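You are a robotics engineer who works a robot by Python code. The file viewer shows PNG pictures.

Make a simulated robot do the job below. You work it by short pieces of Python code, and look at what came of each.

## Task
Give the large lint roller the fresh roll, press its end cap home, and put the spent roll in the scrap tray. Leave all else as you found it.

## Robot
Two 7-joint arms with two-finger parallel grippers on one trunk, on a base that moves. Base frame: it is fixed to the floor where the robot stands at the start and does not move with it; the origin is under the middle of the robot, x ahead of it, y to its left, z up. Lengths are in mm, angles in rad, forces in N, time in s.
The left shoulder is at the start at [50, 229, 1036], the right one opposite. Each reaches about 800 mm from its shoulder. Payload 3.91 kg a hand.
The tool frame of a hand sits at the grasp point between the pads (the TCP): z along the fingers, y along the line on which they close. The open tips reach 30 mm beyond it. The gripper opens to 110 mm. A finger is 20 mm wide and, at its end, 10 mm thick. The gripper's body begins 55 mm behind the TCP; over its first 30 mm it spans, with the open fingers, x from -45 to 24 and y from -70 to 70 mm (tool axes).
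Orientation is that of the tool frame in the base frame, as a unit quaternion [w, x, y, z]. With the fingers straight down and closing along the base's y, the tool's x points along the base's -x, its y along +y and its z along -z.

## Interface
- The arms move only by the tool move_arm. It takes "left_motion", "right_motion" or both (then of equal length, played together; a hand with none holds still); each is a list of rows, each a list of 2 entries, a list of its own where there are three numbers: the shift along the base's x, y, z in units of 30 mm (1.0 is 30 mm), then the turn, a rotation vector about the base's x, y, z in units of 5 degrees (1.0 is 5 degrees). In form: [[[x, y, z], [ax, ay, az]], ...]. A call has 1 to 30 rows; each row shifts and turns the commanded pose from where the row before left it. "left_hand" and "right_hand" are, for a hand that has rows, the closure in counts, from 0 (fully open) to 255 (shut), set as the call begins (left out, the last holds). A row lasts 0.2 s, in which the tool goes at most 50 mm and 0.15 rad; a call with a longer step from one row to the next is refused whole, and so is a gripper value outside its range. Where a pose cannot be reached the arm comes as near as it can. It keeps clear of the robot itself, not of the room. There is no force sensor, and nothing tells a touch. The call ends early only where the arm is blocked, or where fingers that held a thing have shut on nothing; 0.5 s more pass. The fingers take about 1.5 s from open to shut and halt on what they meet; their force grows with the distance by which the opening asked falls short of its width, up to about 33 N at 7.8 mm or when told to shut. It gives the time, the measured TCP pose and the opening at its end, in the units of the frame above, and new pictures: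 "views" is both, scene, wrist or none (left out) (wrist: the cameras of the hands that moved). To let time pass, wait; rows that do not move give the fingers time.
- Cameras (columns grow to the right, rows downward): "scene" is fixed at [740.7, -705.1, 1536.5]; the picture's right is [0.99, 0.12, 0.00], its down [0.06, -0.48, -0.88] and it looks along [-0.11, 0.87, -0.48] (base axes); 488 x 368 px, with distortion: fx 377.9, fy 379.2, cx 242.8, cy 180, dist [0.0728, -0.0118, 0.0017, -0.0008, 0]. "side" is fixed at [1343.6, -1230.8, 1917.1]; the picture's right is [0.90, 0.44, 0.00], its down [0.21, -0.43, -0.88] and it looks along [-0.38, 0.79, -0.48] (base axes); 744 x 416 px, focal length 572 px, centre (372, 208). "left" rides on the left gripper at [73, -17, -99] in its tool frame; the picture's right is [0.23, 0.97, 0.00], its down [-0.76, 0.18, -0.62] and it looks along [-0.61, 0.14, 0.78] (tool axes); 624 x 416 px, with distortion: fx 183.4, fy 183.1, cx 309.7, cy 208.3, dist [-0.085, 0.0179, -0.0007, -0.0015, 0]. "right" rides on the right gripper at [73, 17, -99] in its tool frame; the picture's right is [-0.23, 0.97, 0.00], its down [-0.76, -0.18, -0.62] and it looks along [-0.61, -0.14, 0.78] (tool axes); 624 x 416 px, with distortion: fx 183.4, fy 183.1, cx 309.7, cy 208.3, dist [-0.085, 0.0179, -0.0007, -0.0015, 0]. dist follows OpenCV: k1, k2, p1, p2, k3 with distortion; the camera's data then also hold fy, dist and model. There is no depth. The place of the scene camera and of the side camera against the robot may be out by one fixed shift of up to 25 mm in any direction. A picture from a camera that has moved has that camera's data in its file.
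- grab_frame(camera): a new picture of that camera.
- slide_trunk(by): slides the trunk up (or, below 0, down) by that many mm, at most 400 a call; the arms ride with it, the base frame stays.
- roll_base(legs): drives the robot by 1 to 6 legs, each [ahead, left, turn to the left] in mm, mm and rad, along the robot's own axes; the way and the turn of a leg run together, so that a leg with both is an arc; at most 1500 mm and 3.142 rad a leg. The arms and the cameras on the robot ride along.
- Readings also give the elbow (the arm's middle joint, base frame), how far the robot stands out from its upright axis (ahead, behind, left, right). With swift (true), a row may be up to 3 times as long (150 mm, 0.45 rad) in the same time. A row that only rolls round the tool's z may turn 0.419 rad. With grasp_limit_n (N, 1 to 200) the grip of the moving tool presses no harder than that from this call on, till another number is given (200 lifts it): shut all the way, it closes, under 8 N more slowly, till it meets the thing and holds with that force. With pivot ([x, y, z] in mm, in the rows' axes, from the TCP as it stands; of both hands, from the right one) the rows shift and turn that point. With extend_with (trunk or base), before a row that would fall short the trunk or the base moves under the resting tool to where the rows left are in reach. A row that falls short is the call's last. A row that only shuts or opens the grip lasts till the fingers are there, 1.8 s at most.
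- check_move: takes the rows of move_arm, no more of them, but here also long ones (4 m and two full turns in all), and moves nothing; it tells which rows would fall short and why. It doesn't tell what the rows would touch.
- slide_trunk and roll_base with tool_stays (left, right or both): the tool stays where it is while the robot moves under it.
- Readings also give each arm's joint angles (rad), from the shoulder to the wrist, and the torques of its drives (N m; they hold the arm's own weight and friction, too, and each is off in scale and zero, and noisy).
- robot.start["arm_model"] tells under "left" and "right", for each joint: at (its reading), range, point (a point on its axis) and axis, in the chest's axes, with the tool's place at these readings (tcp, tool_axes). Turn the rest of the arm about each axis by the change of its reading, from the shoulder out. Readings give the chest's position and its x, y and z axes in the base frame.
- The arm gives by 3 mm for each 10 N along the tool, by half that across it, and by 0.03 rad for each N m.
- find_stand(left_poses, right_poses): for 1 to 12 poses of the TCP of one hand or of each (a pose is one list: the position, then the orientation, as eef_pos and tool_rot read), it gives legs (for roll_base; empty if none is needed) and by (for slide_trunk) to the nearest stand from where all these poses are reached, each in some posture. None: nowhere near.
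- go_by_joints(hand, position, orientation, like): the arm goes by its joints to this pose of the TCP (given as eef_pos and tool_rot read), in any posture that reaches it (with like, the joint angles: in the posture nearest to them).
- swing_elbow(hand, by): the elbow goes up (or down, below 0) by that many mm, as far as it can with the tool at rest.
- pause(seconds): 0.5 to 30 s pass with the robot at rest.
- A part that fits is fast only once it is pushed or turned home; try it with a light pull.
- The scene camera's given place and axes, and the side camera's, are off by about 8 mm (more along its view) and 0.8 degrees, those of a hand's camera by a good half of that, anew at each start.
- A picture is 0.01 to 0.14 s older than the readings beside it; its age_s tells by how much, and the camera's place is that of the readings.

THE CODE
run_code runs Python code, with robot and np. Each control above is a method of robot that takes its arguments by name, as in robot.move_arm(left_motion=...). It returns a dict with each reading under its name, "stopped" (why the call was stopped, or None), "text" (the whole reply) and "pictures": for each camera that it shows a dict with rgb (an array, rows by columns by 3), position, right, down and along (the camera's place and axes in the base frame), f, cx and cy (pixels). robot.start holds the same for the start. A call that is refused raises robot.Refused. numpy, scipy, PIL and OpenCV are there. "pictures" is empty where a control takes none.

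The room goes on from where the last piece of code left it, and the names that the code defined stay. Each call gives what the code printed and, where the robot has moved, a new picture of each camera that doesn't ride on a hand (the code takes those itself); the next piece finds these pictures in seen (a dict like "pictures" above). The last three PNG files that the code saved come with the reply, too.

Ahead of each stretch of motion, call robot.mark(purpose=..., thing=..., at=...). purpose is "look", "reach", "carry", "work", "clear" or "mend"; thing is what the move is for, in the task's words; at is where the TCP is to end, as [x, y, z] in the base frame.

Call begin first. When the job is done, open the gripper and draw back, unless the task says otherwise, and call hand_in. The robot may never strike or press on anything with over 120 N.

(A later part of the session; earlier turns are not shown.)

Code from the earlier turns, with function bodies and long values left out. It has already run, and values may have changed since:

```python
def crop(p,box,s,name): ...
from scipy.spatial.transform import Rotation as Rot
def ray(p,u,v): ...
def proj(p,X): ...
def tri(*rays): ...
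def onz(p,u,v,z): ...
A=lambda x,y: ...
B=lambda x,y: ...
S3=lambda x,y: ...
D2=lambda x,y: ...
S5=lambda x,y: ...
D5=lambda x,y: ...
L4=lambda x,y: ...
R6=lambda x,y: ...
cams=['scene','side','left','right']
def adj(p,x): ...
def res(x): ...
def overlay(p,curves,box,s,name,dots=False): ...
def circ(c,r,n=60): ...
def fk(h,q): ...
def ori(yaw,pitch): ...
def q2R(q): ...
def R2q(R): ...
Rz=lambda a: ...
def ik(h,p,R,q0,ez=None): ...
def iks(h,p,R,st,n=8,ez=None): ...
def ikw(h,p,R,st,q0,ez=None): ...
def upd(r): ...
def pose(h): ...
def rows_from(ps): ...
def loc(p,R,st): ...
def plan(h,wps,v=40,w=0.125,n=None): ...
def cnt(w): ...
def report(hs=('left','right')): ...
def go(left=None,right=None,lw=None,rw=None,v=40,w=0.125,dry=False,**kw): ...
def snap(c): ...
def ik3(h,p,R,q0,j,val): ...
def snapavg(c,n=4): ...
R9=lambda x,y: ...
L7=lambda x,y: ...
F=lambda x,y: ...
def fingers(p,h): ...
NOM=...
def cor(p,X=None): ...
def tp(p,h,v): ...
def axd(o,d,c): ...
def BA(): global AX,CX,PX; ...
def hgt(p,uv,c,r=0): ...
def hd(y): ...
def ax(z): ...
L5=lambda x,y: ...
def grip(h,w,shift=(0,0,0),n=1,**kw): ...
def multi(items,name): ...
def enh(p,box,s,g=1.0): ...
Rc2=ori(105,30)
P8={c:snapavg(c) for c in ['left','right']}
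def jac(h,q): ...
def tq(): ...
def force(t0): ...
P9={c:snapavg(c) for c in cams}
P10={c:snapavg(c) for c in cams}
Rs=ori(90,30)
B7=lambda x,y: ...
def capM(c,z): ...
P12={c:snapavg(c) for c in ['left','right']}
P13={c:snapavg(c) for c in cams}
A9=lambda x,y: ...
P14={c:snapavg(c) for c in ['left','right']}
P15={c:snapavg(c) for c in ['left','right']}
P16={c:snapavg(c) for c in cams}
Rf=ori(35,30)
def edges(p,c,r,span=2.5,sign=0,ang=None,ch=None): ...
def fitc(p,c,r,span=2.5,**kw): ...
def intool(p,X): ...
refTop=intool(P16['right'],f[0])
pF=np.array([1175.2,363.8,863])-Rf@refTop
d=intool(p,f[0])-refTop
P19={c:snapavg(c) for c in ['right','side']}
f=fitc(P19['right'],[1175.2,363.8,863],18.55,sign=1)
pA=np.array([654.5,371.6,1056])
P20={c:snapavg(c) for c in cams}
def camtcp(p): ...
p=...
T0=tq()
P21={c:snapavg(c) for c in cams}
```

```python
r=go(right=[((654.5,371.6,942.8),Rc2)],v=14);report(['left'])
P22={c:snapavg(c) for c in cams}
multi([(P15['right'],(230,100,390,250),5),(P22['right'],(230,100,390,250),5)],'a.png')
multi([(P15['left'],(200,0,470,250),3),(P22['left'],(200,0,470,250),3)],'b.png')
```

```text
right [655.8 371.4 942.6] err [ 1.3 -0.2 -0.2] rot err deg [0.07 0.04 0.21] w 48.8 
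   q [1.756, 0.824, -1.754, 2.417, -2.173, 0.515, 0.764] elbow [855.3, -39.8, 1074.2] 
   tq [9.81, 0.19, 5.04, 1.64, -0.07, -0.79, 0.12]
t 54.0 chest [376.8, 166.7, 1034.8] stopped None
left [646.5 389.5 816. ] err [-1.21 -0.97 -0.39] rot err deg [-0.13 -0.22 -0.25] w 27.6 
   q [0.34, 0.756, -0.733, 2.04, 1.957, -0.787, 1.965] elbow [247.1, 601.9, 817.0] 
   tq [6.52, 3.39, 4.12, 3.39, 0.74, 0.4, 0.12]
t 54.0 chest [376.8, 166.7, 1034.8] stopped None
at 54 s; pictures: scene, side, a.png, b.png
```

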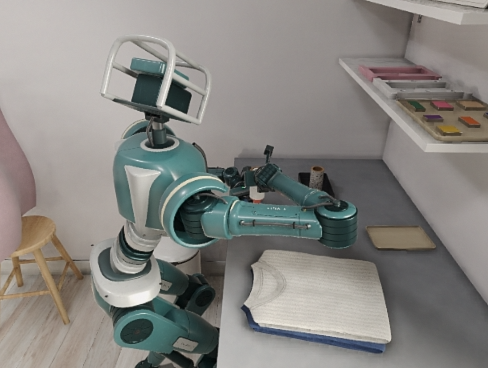

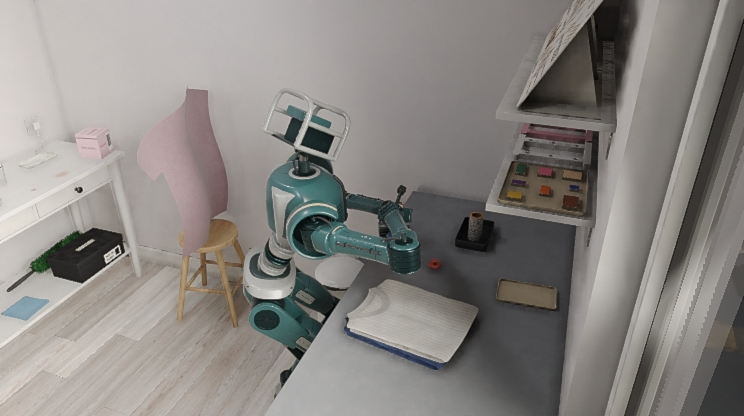

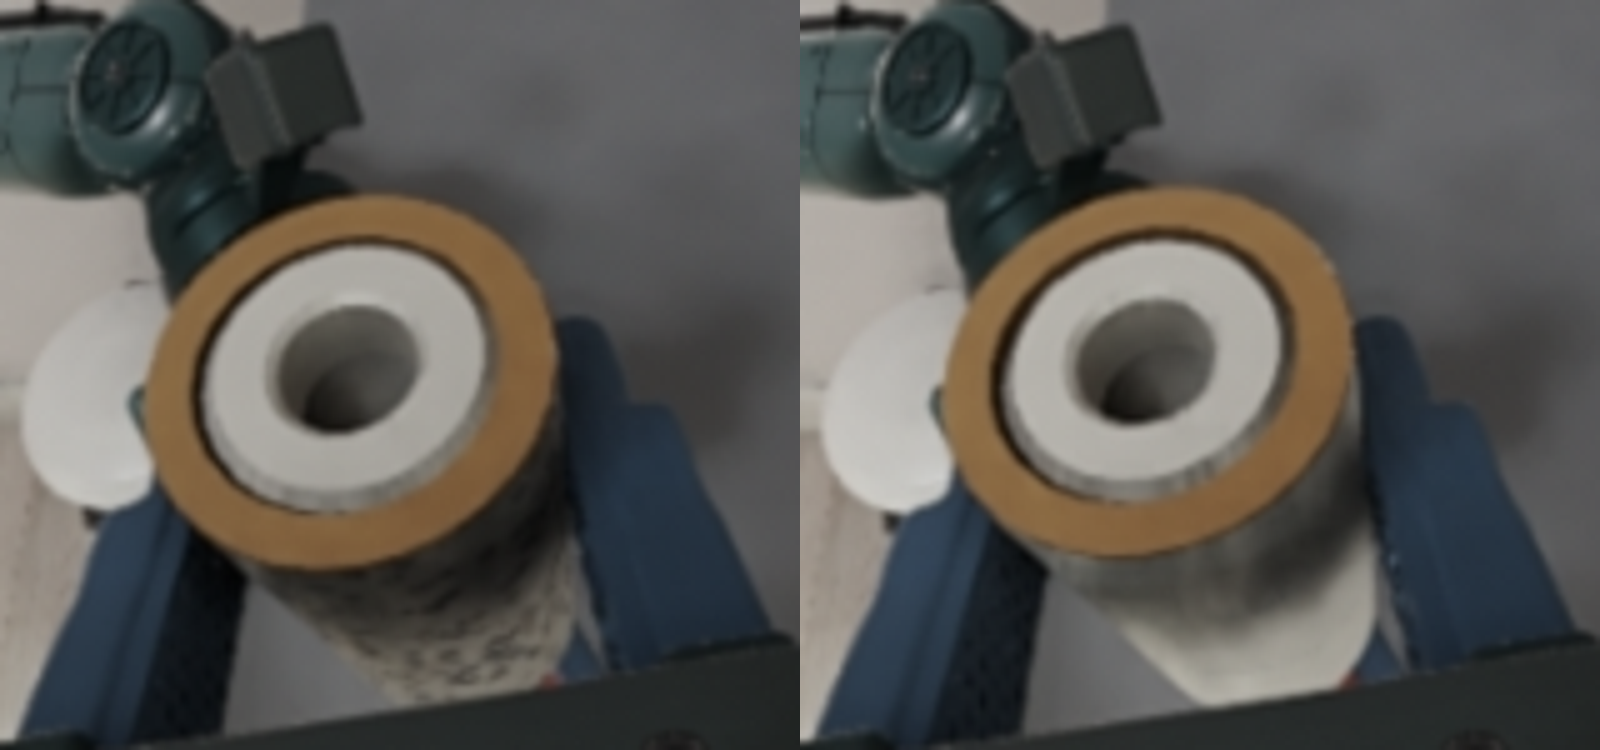

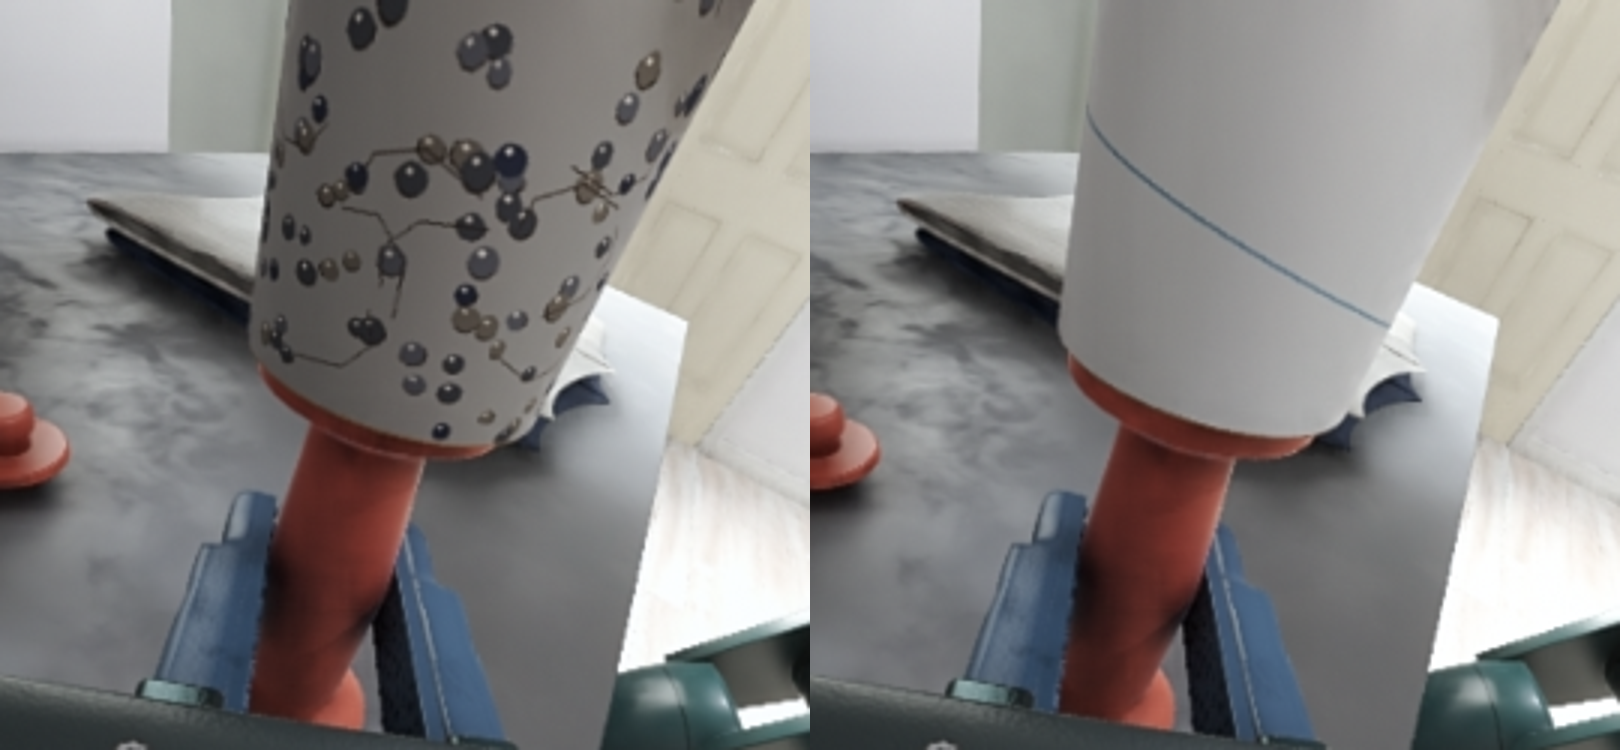

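```python
robot.mark(purpose='clear',thing='fresh roll',at=[657,366,1008])
grip('right',70,shift=(0,0,-0.8),n=2)
P23={c:snapavg(c) for c in ['left','right']}
robot.mark(purpose='reach',thing='end cap',at=[800,363,799])
r=go(right=[((656,367,1006),Rc2),((705,360,1016),ori(101,30)),((780,358,960),ori(95,30)),((799,358,836),Rs)],v=35)
P24={c:snapavg(c) for c in cams}
multi([(P14['left'],(200,0,470,250),3),(P24['left'],(200,0,470,250),3)],'b.png')
f=fitc(P24['right'],[799.5,378,773],22.5,sign=-1,ch=(1,-1,0));print(f)
overlay(cor(P24['right']),capM(f[0],774),(240,130,390,250),8,'a.png')
for n,p in [('22',P22),('23',P23)]:
    print(n,fitc(p['right'],[652.6,382.9,968],8.5,sign=1),camtcp(p['right'])[0],p['right']['tcp']['right'][0])
print(camtcp(P24['right'])[0])
```

```text
right [654.6 371.4 941.5] err [ 0.1 -0.2 -0.5] rot err deg [-0.29 -0.    0.22] w 70.0 
   q [1.763, 0.82, -1.758, 2.416, -2.161, 0.52, 0.759] elbow [851.9, -39.0, 1074.6] 
   tq [10.05, -0.65, 4.83, 1.16, -0.18, -0.83, 0.14]
t 55.2 chest [376.7, 166.7, 1034.8] stopped None
right [798.6 357.6 835.3] err [-0.4 -0.4 -0.7] rot err deg [0.16 0.07 0.04] w 70.0 
   q [1.429, 1.0, -1.785, 2.138, -2.391, 0.347, 0.653] elbow [842.6, -92.6, 1007.2] 
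   tq [9.99, 0.75, 5.42, 3.28, -0.01, -0.8, 0.11]
t 58.2 chest [376.8, 166.7, 1035.5] stopped None
(array([799.47, 379.33, 773.  ]), np.float64(22.46), 60, 0.11)
22 (array([652.83, 381.88, 968.  ]), np.float64(8.48), 60, 0.09) [655.29 372.01 943.4 ] [655.8 371.4 942.6]
23 (array([653.58, 382.04, 968.  ]), np.float64(8.38), 60, 0.09) [655.2  372.09 941.15] [654.6 371.4 941.5]
[799.47 357.78 836.01]
at 58 s; pictures: scene, side, b.png, a.png
```

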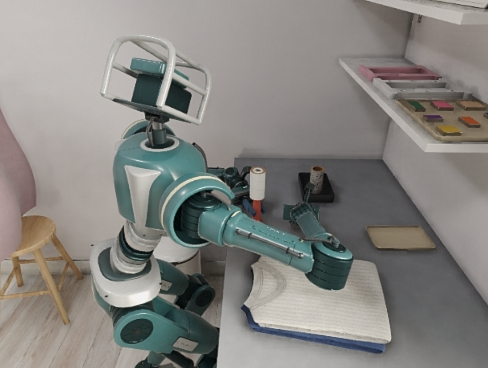

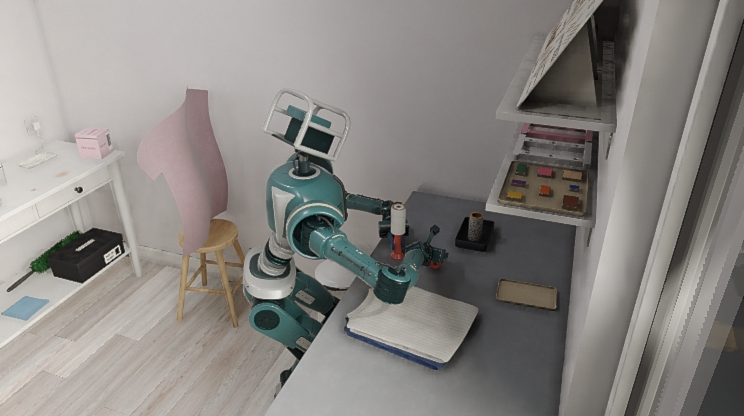

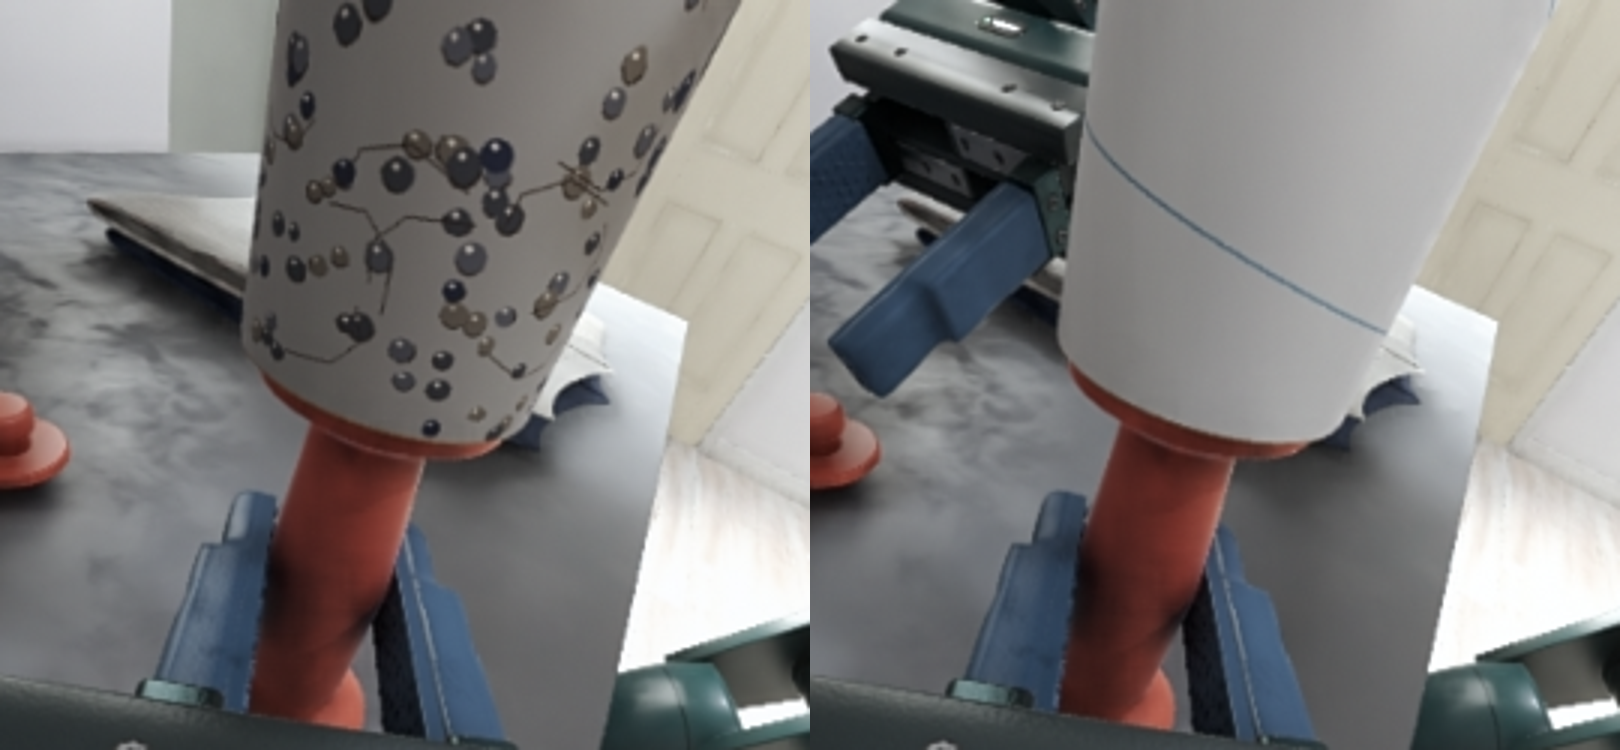

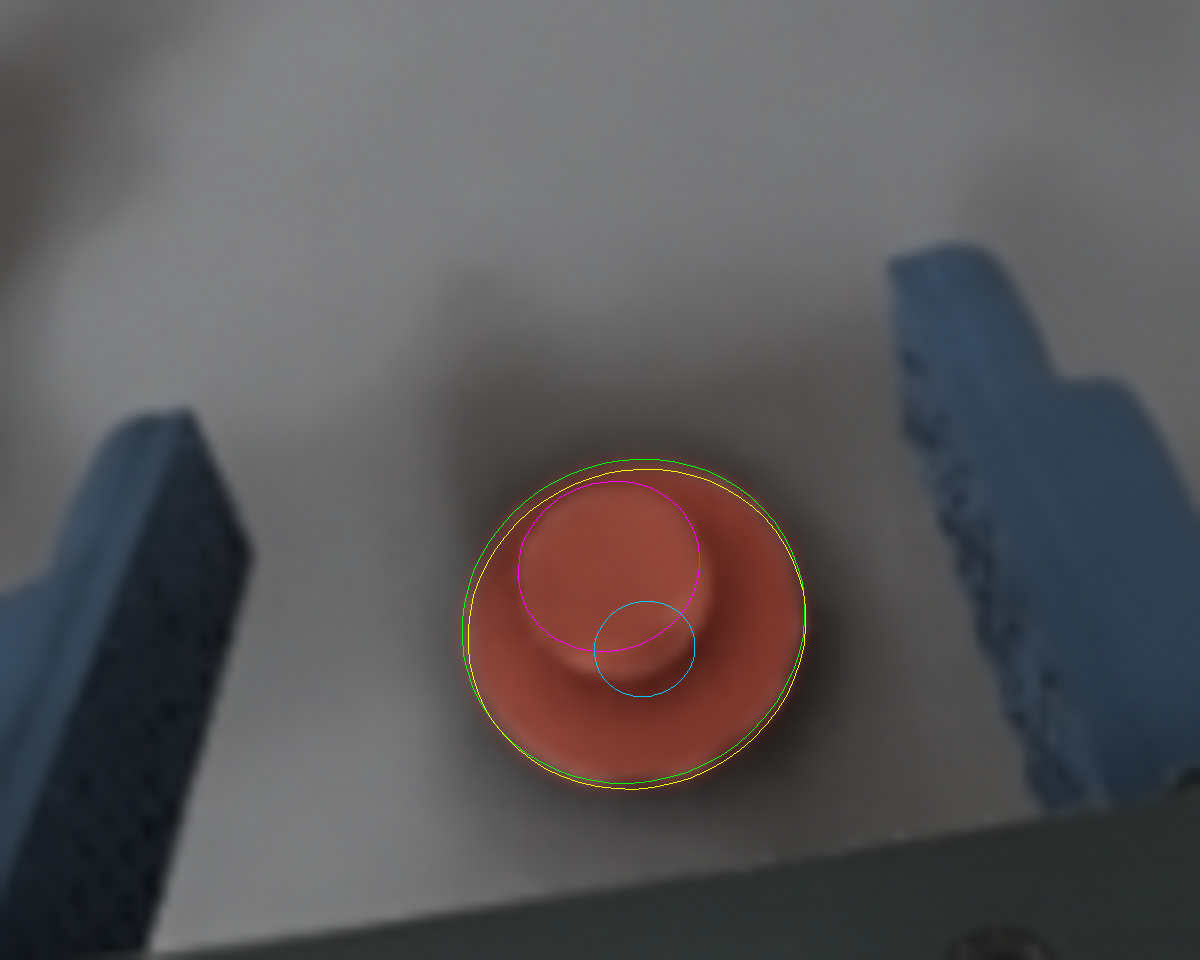

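```python
r=go(right=[((799.8,363.5,799.6),Rs)],v=12,rw=50)
P25={c:snapavg(c) for c in ['left','right']}
f=fitc(P25['right'],[799.5,379,773],22.5,sign=-1,ch=(1,-1,0));t,R=camtcp(P25['right']);print(f,t,f[0]-t)
if pose('right')[0][2]>798 and abs((f[0]-t)[0])<2:
    grip('right',0,n=2,grasp_limit_n=200)
P26={c:snapavg(c) for c in ['left','right']}
multi([(P10['right'],(260,130,370,240),5),(P25['right'],(260,130,370,240),5),(P26['right'],(260,130,370,240),5)],'a.png')
multi([(P12['left'],(160,100,260,180),8),(P26['left'],(160,100,260,180),8)],'b.png')
```

```text
right [799.7 363.9 799.6] err [-0.1  0.4  0. ] rot err deg [ 0.02  0.15 -0.1 ] w 49.7 
   q [1.283, 0.962, -1.73, 2.072, -2.506, 0.325, 0.672] elbow [842.3, -85.9, 977.7] 
   tq [10.27, 1.37, 5.86, 3.59, -0.18, -0.94, 0.17]
t 59.6 chest [377.9, 166.9, 1036.6] stopped None
(array([799.93, 378.02, 773.  ]), np.float64(22.49), 60, 0.15) [800.06 362.4  800.11] [ -0.12  15.63 -27.11]
right [799.7 364.  799.7] err [-0.1  0.5  0.1] rot err deg [ 0.02  0.15 -0.1 ] w 21.1 
   q [1.283, 0.962, -1.73, 2.072, -2.506, 0.325, 0.672] elbow [842.3, -85.9, 977.7] 
   tq [10.79, 1.71, 5.42, 3.46, -0.08, -0.85, 0.13]
t 60.8 chest [377.8, 166.9, 1036.6] stopped None
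at 61 s; pictures: scene, side, a.png, b.png
```

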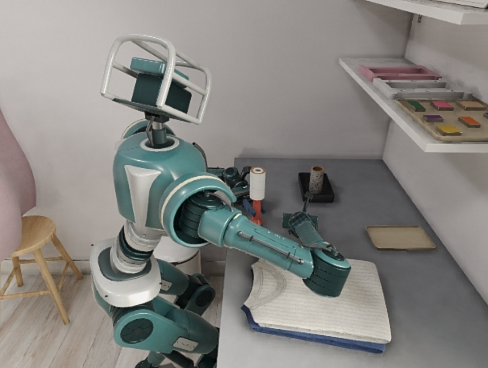

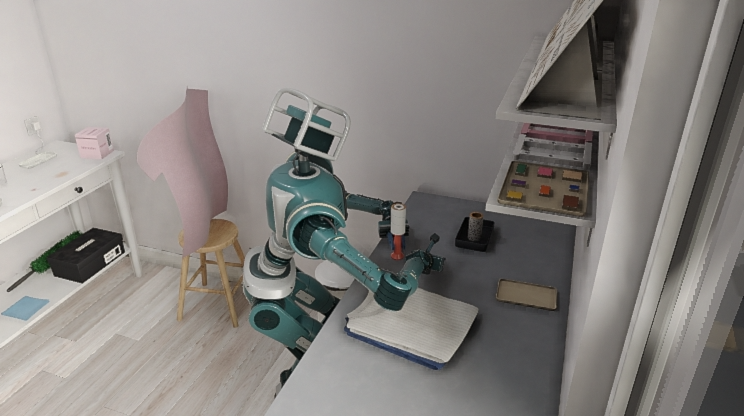

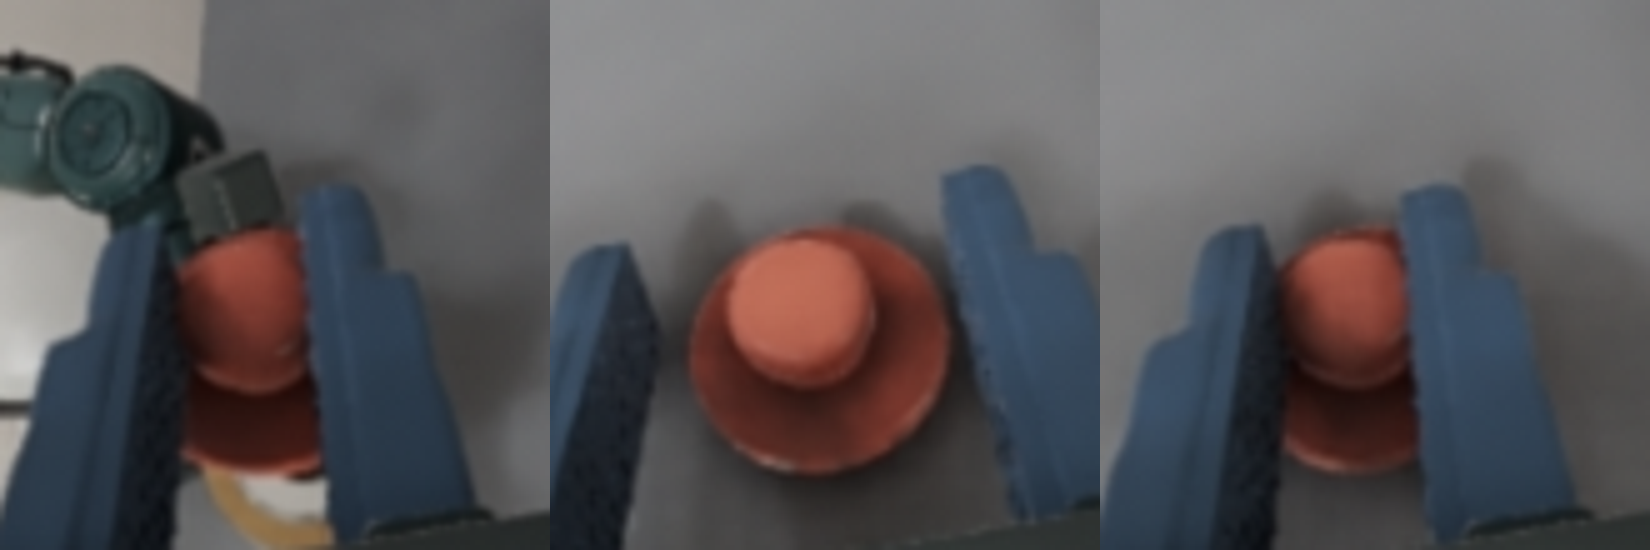

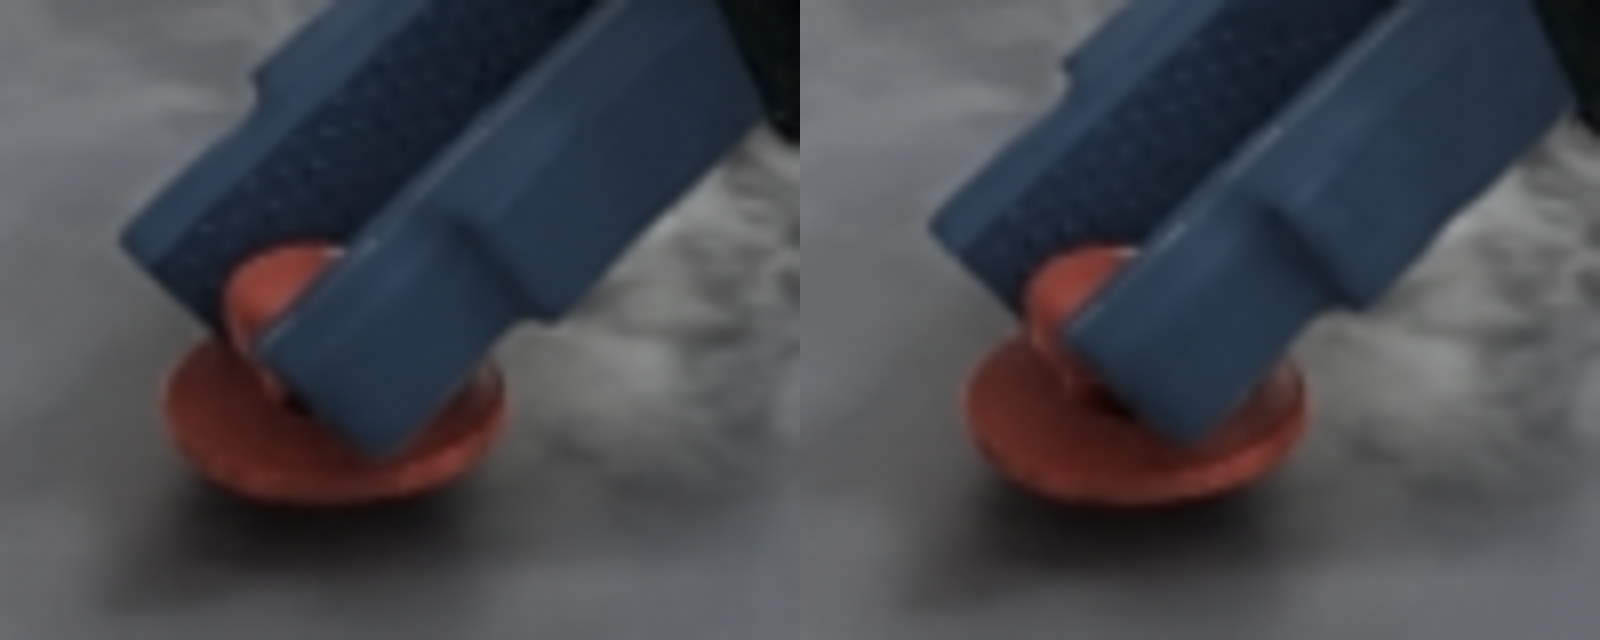

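```python
pH=np.array([656.7,368.0,1022])
robot.mark(purpose='carry',thing='end cap',at=[656.7,368,998])
r=go(right=[((799,363,850),Rs),((780,362,970),ori(95,30)),((725,364,1028),ori(100,30)),((680,367,1030),ori(104,30)),(pH,Rc2)],v=35);report(['left'])
P27={c:snapavg(c) for c in cams}
print(camtcp(P27['right'])[0],[camtcp(p['right'])[0] for p in (P8,P9,P10)])
t,R=camtcp(P27['right']);cc=t+15.5*hd(105)
overlay(cor(P27['right']),[circ([cc[0],cc[1],968],r) for r in (18.5,24.8)]+capM(cc,t[2]-26)[:2],(260,140,370,250),9,'a.png')
multi([(P23['right'],(230,100,390,250),5),(P27['right'],(230,100,390,250),5)],'b.png')
print(cc,fitc(P27['right'],[cc[0],cc[1],968],24.8,sign=-1,ch=(1,0,-1),ang=np.arange(245,305,3)),fitc(P23['right'],[652.6,382.9,968],24.8,sign=-1,ch=(1,0,-1)))
```

```text
right [ 656.   368.9 1020.6] err [-0.7  0.9 -1.4] rot err deg [-0.17 -0.02  0.11] w 21.1 
   q [2.082, 0.829, -1.761, 2.379, -1.712, 0.489, 0.604] elbow [832.0, -57.7, 1139.5] 
   tq [8.99, -0.48, 4.56, -0.86, -0.08, -0.92, 0.07]
t 63.8 chest [377.9, 166.9, 1036.4] stopped None
left [646.5 389.7 815.8] err [-1.21 -0.77 -0.59] rot err deg [-0.2  -0.01 -0.23] w 27.6 
   q [0.339, 0.754, -0.731, 2.037, 1.962, -0.787, 1.962] elbow [248.5, 599.2, 817.3] 
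   tq [6.32, 2.62, 4.18, 3.81, 0.61, 0.4, 0.0]
t 63.8 chest [377.9, 166.9, 1036.4] stopped None
[ 654.78  367.64 1023.14] [array([656.3 , 369.03, 996.76]), array([ 656.97,  369.58, 1002.7 ]), array([ 656.18,  369.16, 1051.42])]
[ 650.77  382.61 1023.14] (array([649.83, 377.01, 968.  ]), np.float64(19.78), 19, 0.14) (array([653.14, 381.84, 968.  ]), np.float64(24.27), 60, 0.09)
at 64 s; pictures: scene, side, a.png, b.png
```

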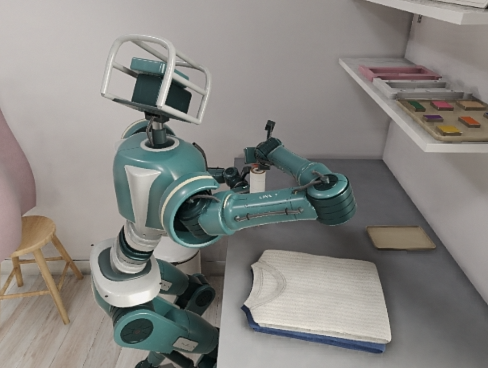

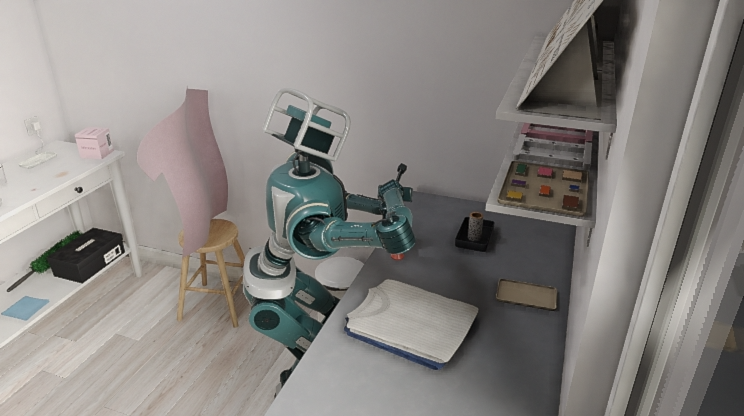

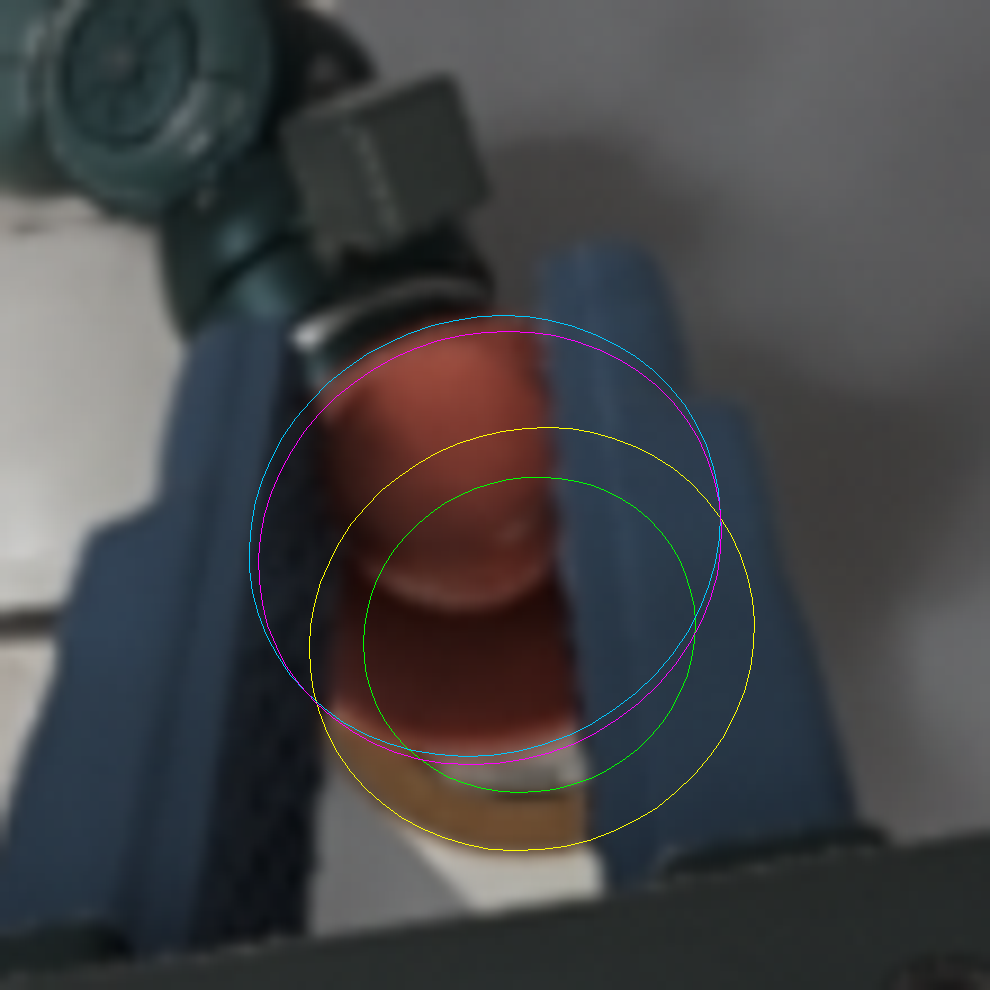

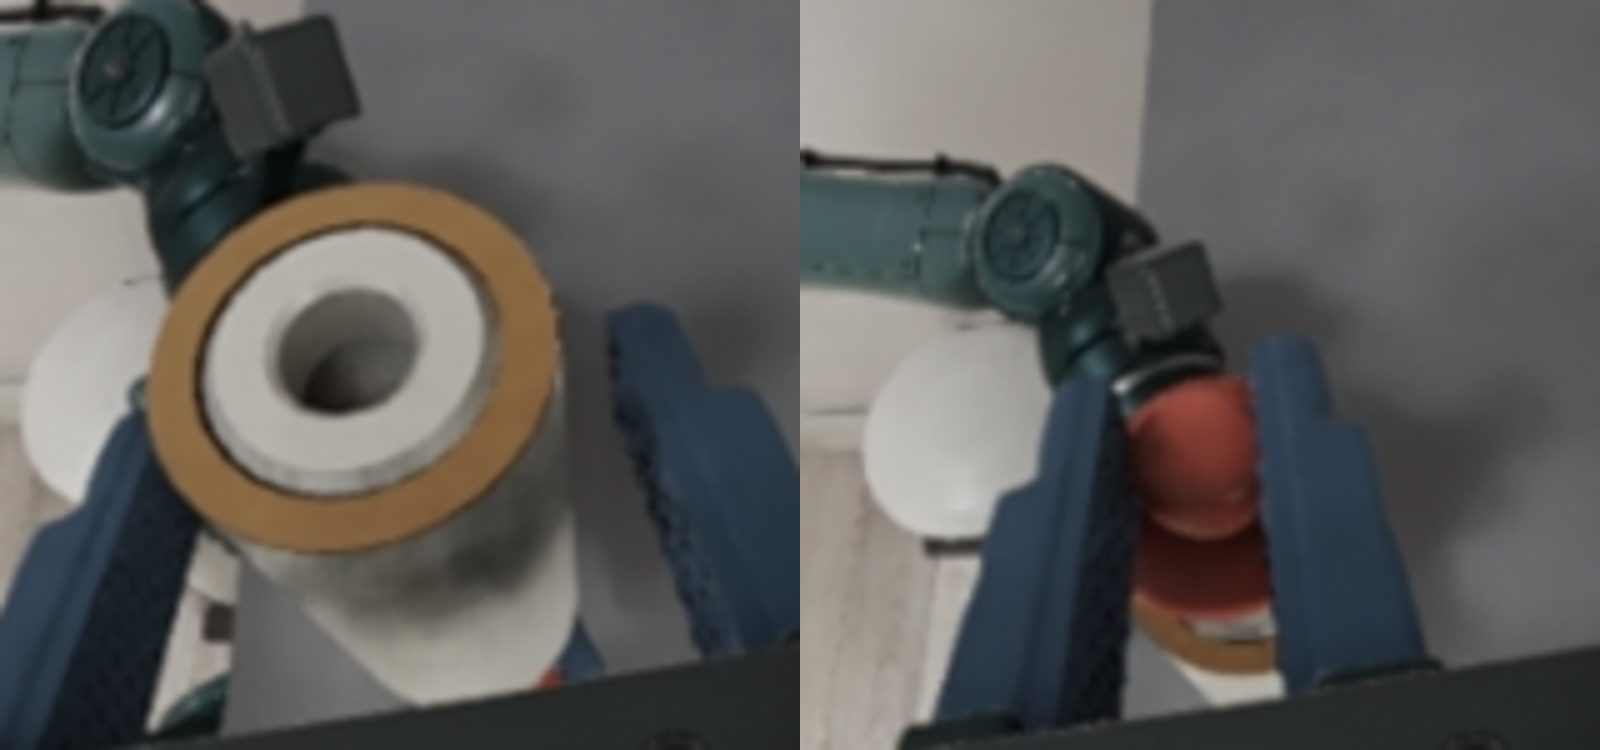

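```python
T0=tq()
r=go(right=[((657.0,367.8,1000),Rc2)],v=6);force(T0)
P28={c:snapavg(c) for c in cams}
multi([(P8['right'],(260,130,370,240),5),(P27['right'],(260,130,370,240),5),(P28['right'],(260,130,370,240),5)],'a.png')
multi([(P27['left'],(200,0,470,250),3),(P28['left'],(200,0,470,250),3)],'b.png')
```

```text
right [655.7 368.2 999.2] err [-1.3  0.4 -0.8] rot err deg [-0.17 -0.02  0.11] w 21.1 
   q [2.014, 0.833, -1.778, 2.4, -1.847, 0.482, 0.665] elbow [838.7, -55.5, 1128.8] 
   tq [9.25, -1.42, 4.68, -0.09, -0.2, -0.83, 0.16]
t 65.2 chest [377.9, 166.9, 1036.4] stopped None
left force exerted [-0.18 -0.02 -0.05]
right force exerted [-0.67 -0.46 -0.37]
at 65 s; pictures: scene, side, a.png, b.png
```

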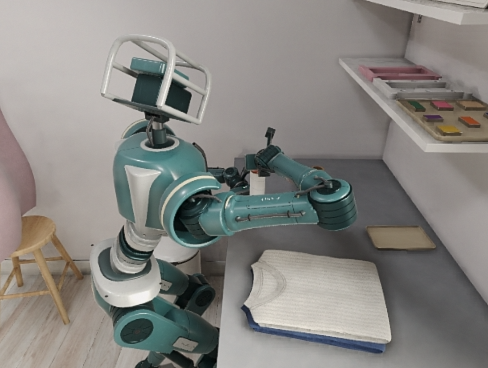

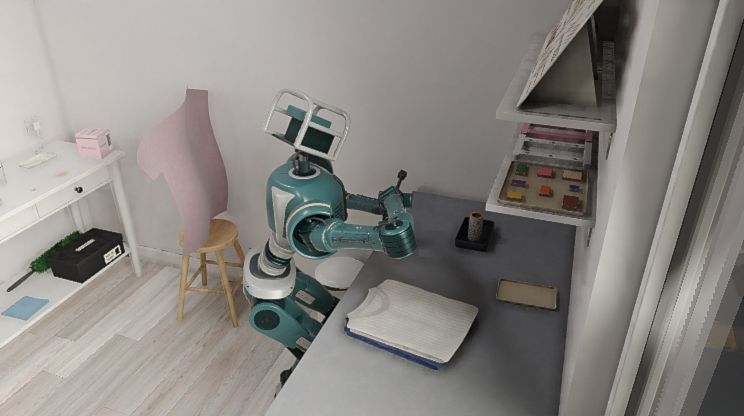

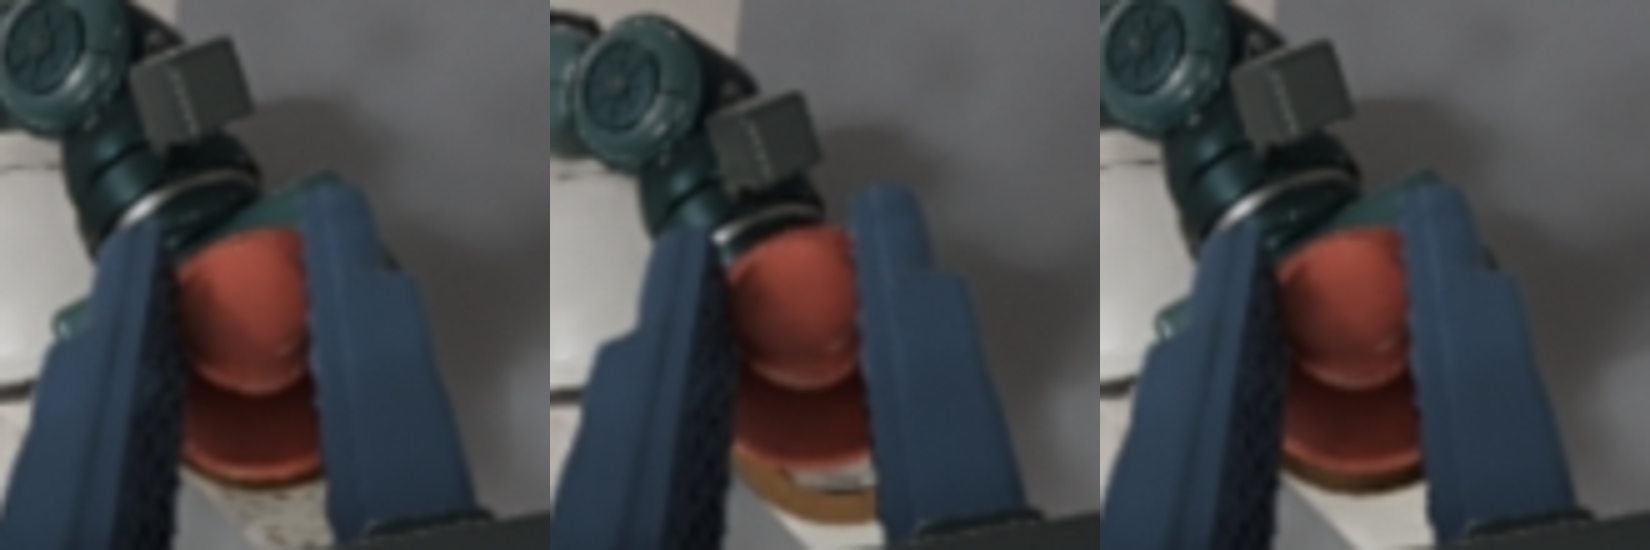

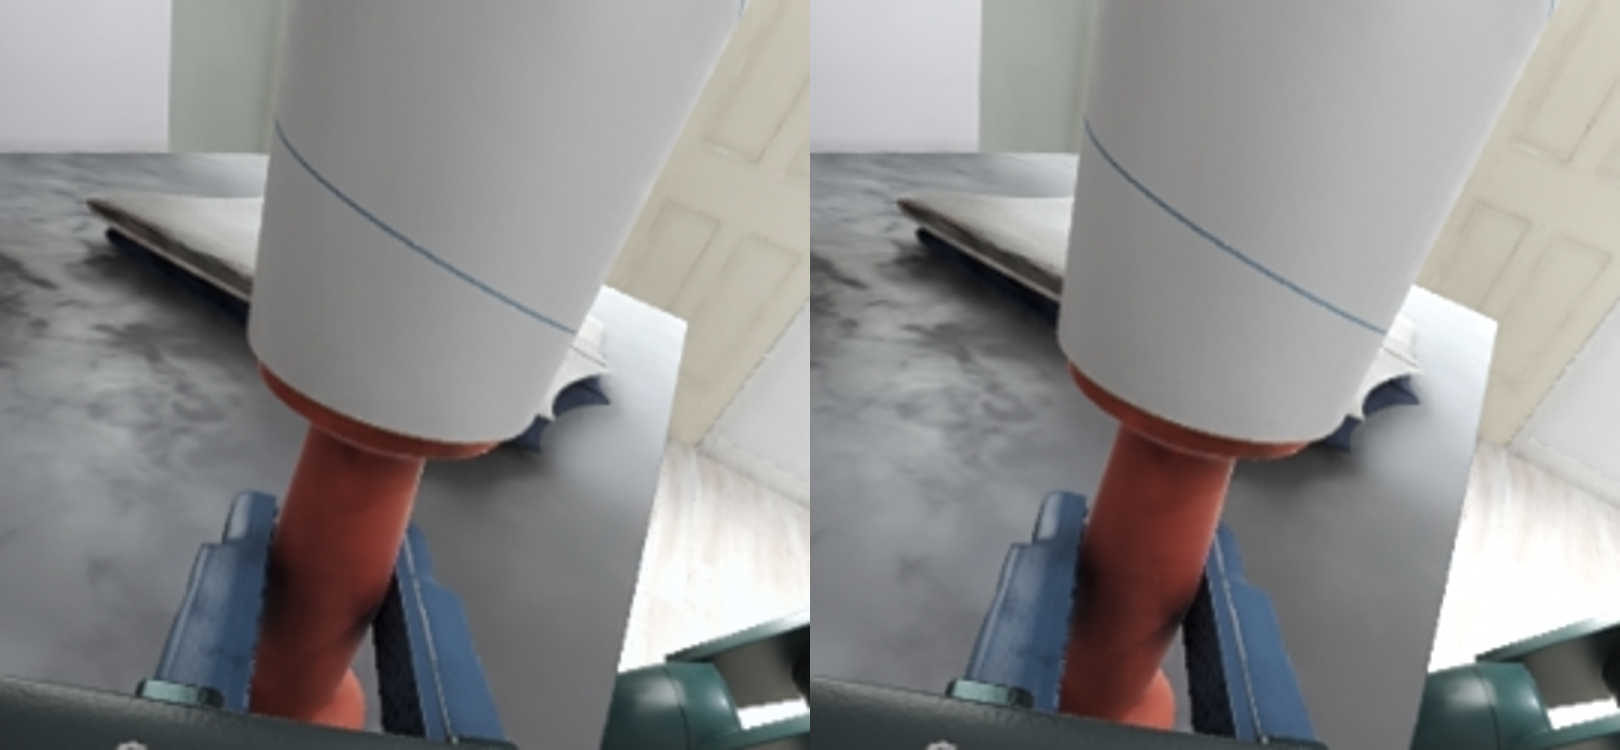

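```python
T0=tq();pD=np.array([657.0,367.8,1000])
robot.mark(purpose='work',thing='end cap',at=[656.7,368,995])
r=go(right=[(pD+[0,0,-9]+1.5*hd(105),Rc2)],v=3);force(T0);report(['left'])
P29={c:snapavg(c) for c in cams}
multi([(P8['right'],(260,130,370,240),5),(P28['right'],(260,130,370,240),5),(P29['right'],(260,130,370,240),5)],'a.png')
multi([(P28['left'],(200,0,470,250),3),(P29['left'],(200,0,470,250),3)],'b.png')
```

```text
right [656.2 369.  997.8] err [-0.41 -0.25  6.8 ] rot err deg [ 0.86 -0.1  -0.01] w 21.1 
   q [1.99, 0.836, -1.773, 2.405, -1.895, 0.476, 0.689] elbow [840.6, -54.3, 1124.5] 
   tq [4.1, -3.36, -0.29, 1.92, 0.42, 1.01, 0.13]
t 66.7 chest [377.5, 166.5, 1036.5] stopped None
left force exerted [-0.97 -1.41  1.32]
right force exerted [ -0.64   1.81 -15.17]
left [646.3 390.1 815.8] err [-1.41 -0.37 -0.59] rot err deg [-0.35 -0.11 -0.3 ] w 27.6 
   q [0.335, 0.752, -0.728, 2.033, 1.967, -0.789, 1.955] elbow [248.5, 599.2, 817.3] 
   tq [6.26, 2.13, 3.91, 4.76, 0.87, 0.19, -0.04]
t 66.7 chest [377.5, 166.5, 1036.5] stopped None
at 67 s; pictures: scene, side, a.png, b.png
```

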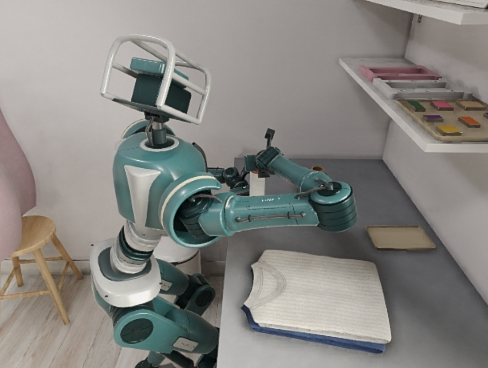

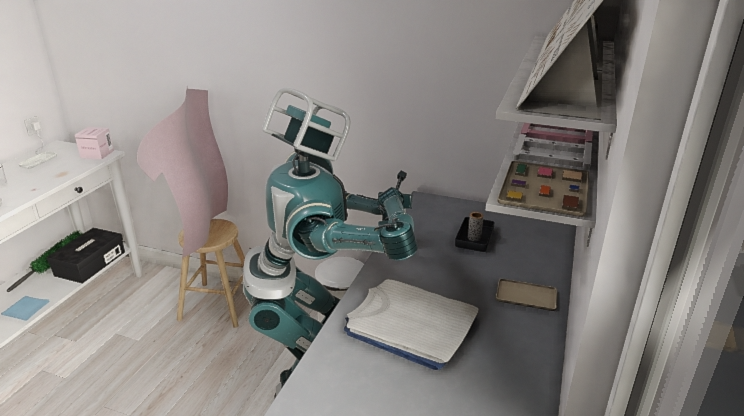

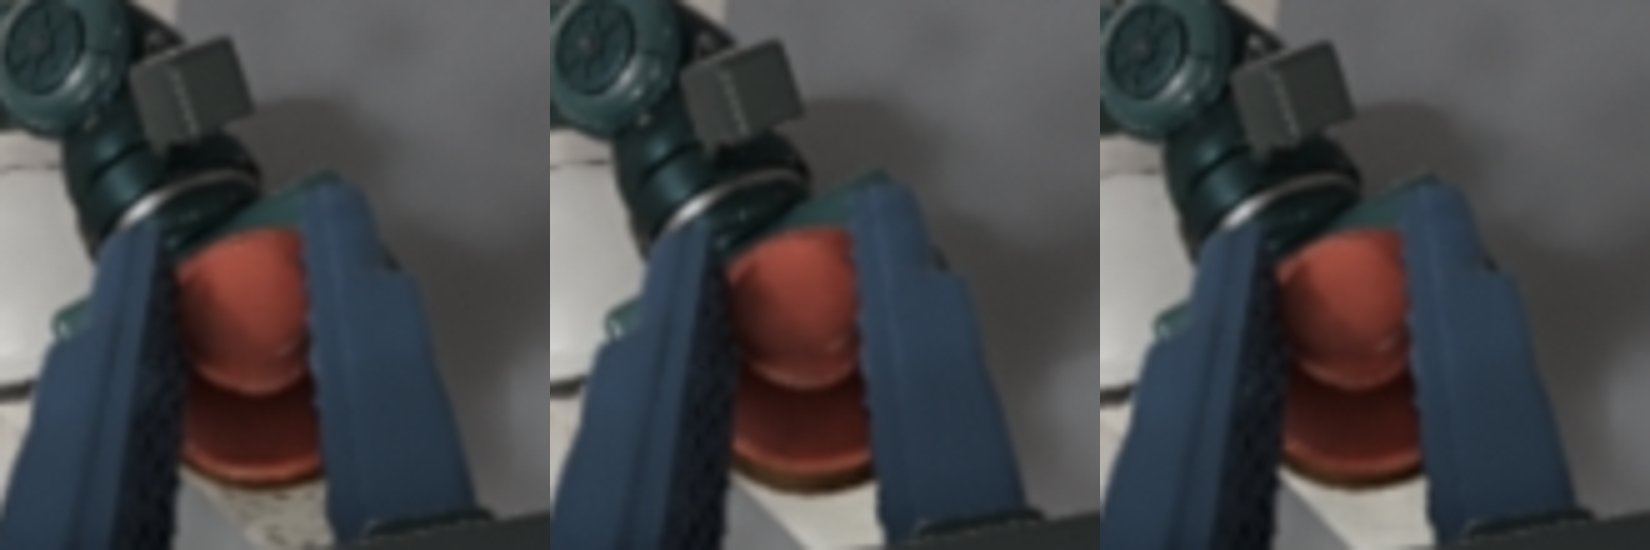

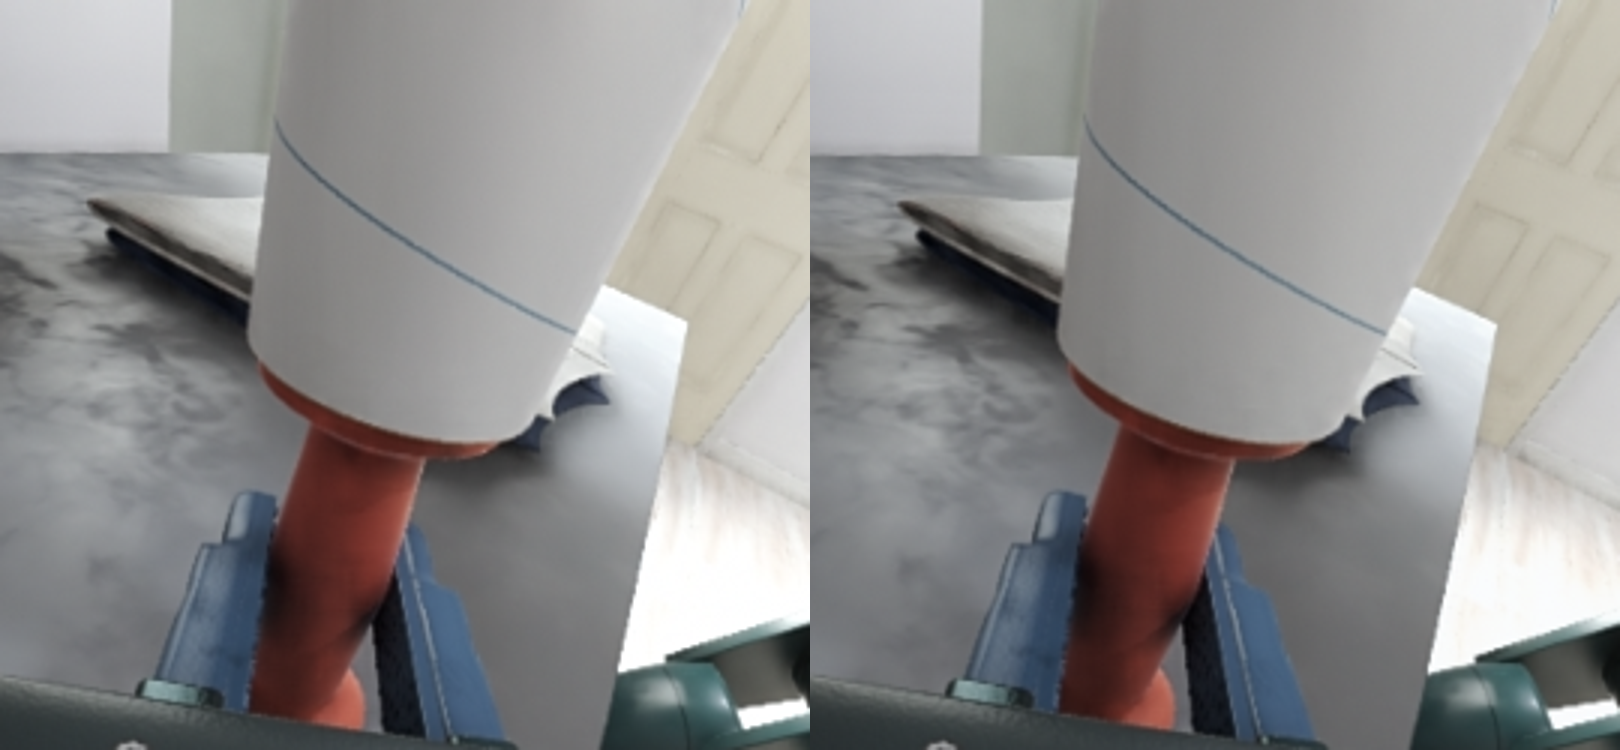

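```python
r=go(right=[(pD+[0,0,-16.5]+1.5*hd(105),ori(105,31))],v=3);force(T0);report(['left'])
P30={c:snapavg(c) for c in cams}
multi([(P8['right'],(260,130,370,240),5),(P29['right'],(260,130,370,240),5),(P30['right'],(260,130,370,240),5)],'a.png')
multi([(P28['left'],(200,0,470,250),3),(P30['left'],(200,0,470,250),3)],'b.png')
```

```text
right [655.1 367.8 996.4] err [-1.51 -1.45 12.9 ] rot err deg [ 2.04 -0.07  0.12] w 21.1 
   q [1.998, 0.834, -1.791, 2.407, -1.922, 0.466, 0.707] elbow [840.1, -54.3, 1123.9] 
   tq [0.8, -5.03, -5.28, 3.41, 1.36, 3.01, 0.2]
t 67.9 chest [376.5, 165.8, 1036.9] stopped None
left force exerted [-1.46 -2.07  1.4 ]
right force exerted [  0.46  -0.24 -29.01]
left [646.1 390.  815.7] err [-1.61 -0.47 -0.69] rot err deg [-0.24 -0.08 -0.2 ] w 27.6 
   q [0.337, 0.754, -0.73, 2.035, 1.963, -0.787, 1.957] elbow [248.5, 599.2, 817.3] 
   tq [6.55, 1.46, 3.79, 4.84, 0.92, -0.01, 0.05]
t 67.9 chest [376.5, 165.8, 1036.9] stopped None
at 68 s; pictures: scene, side, a.png, b.png
```

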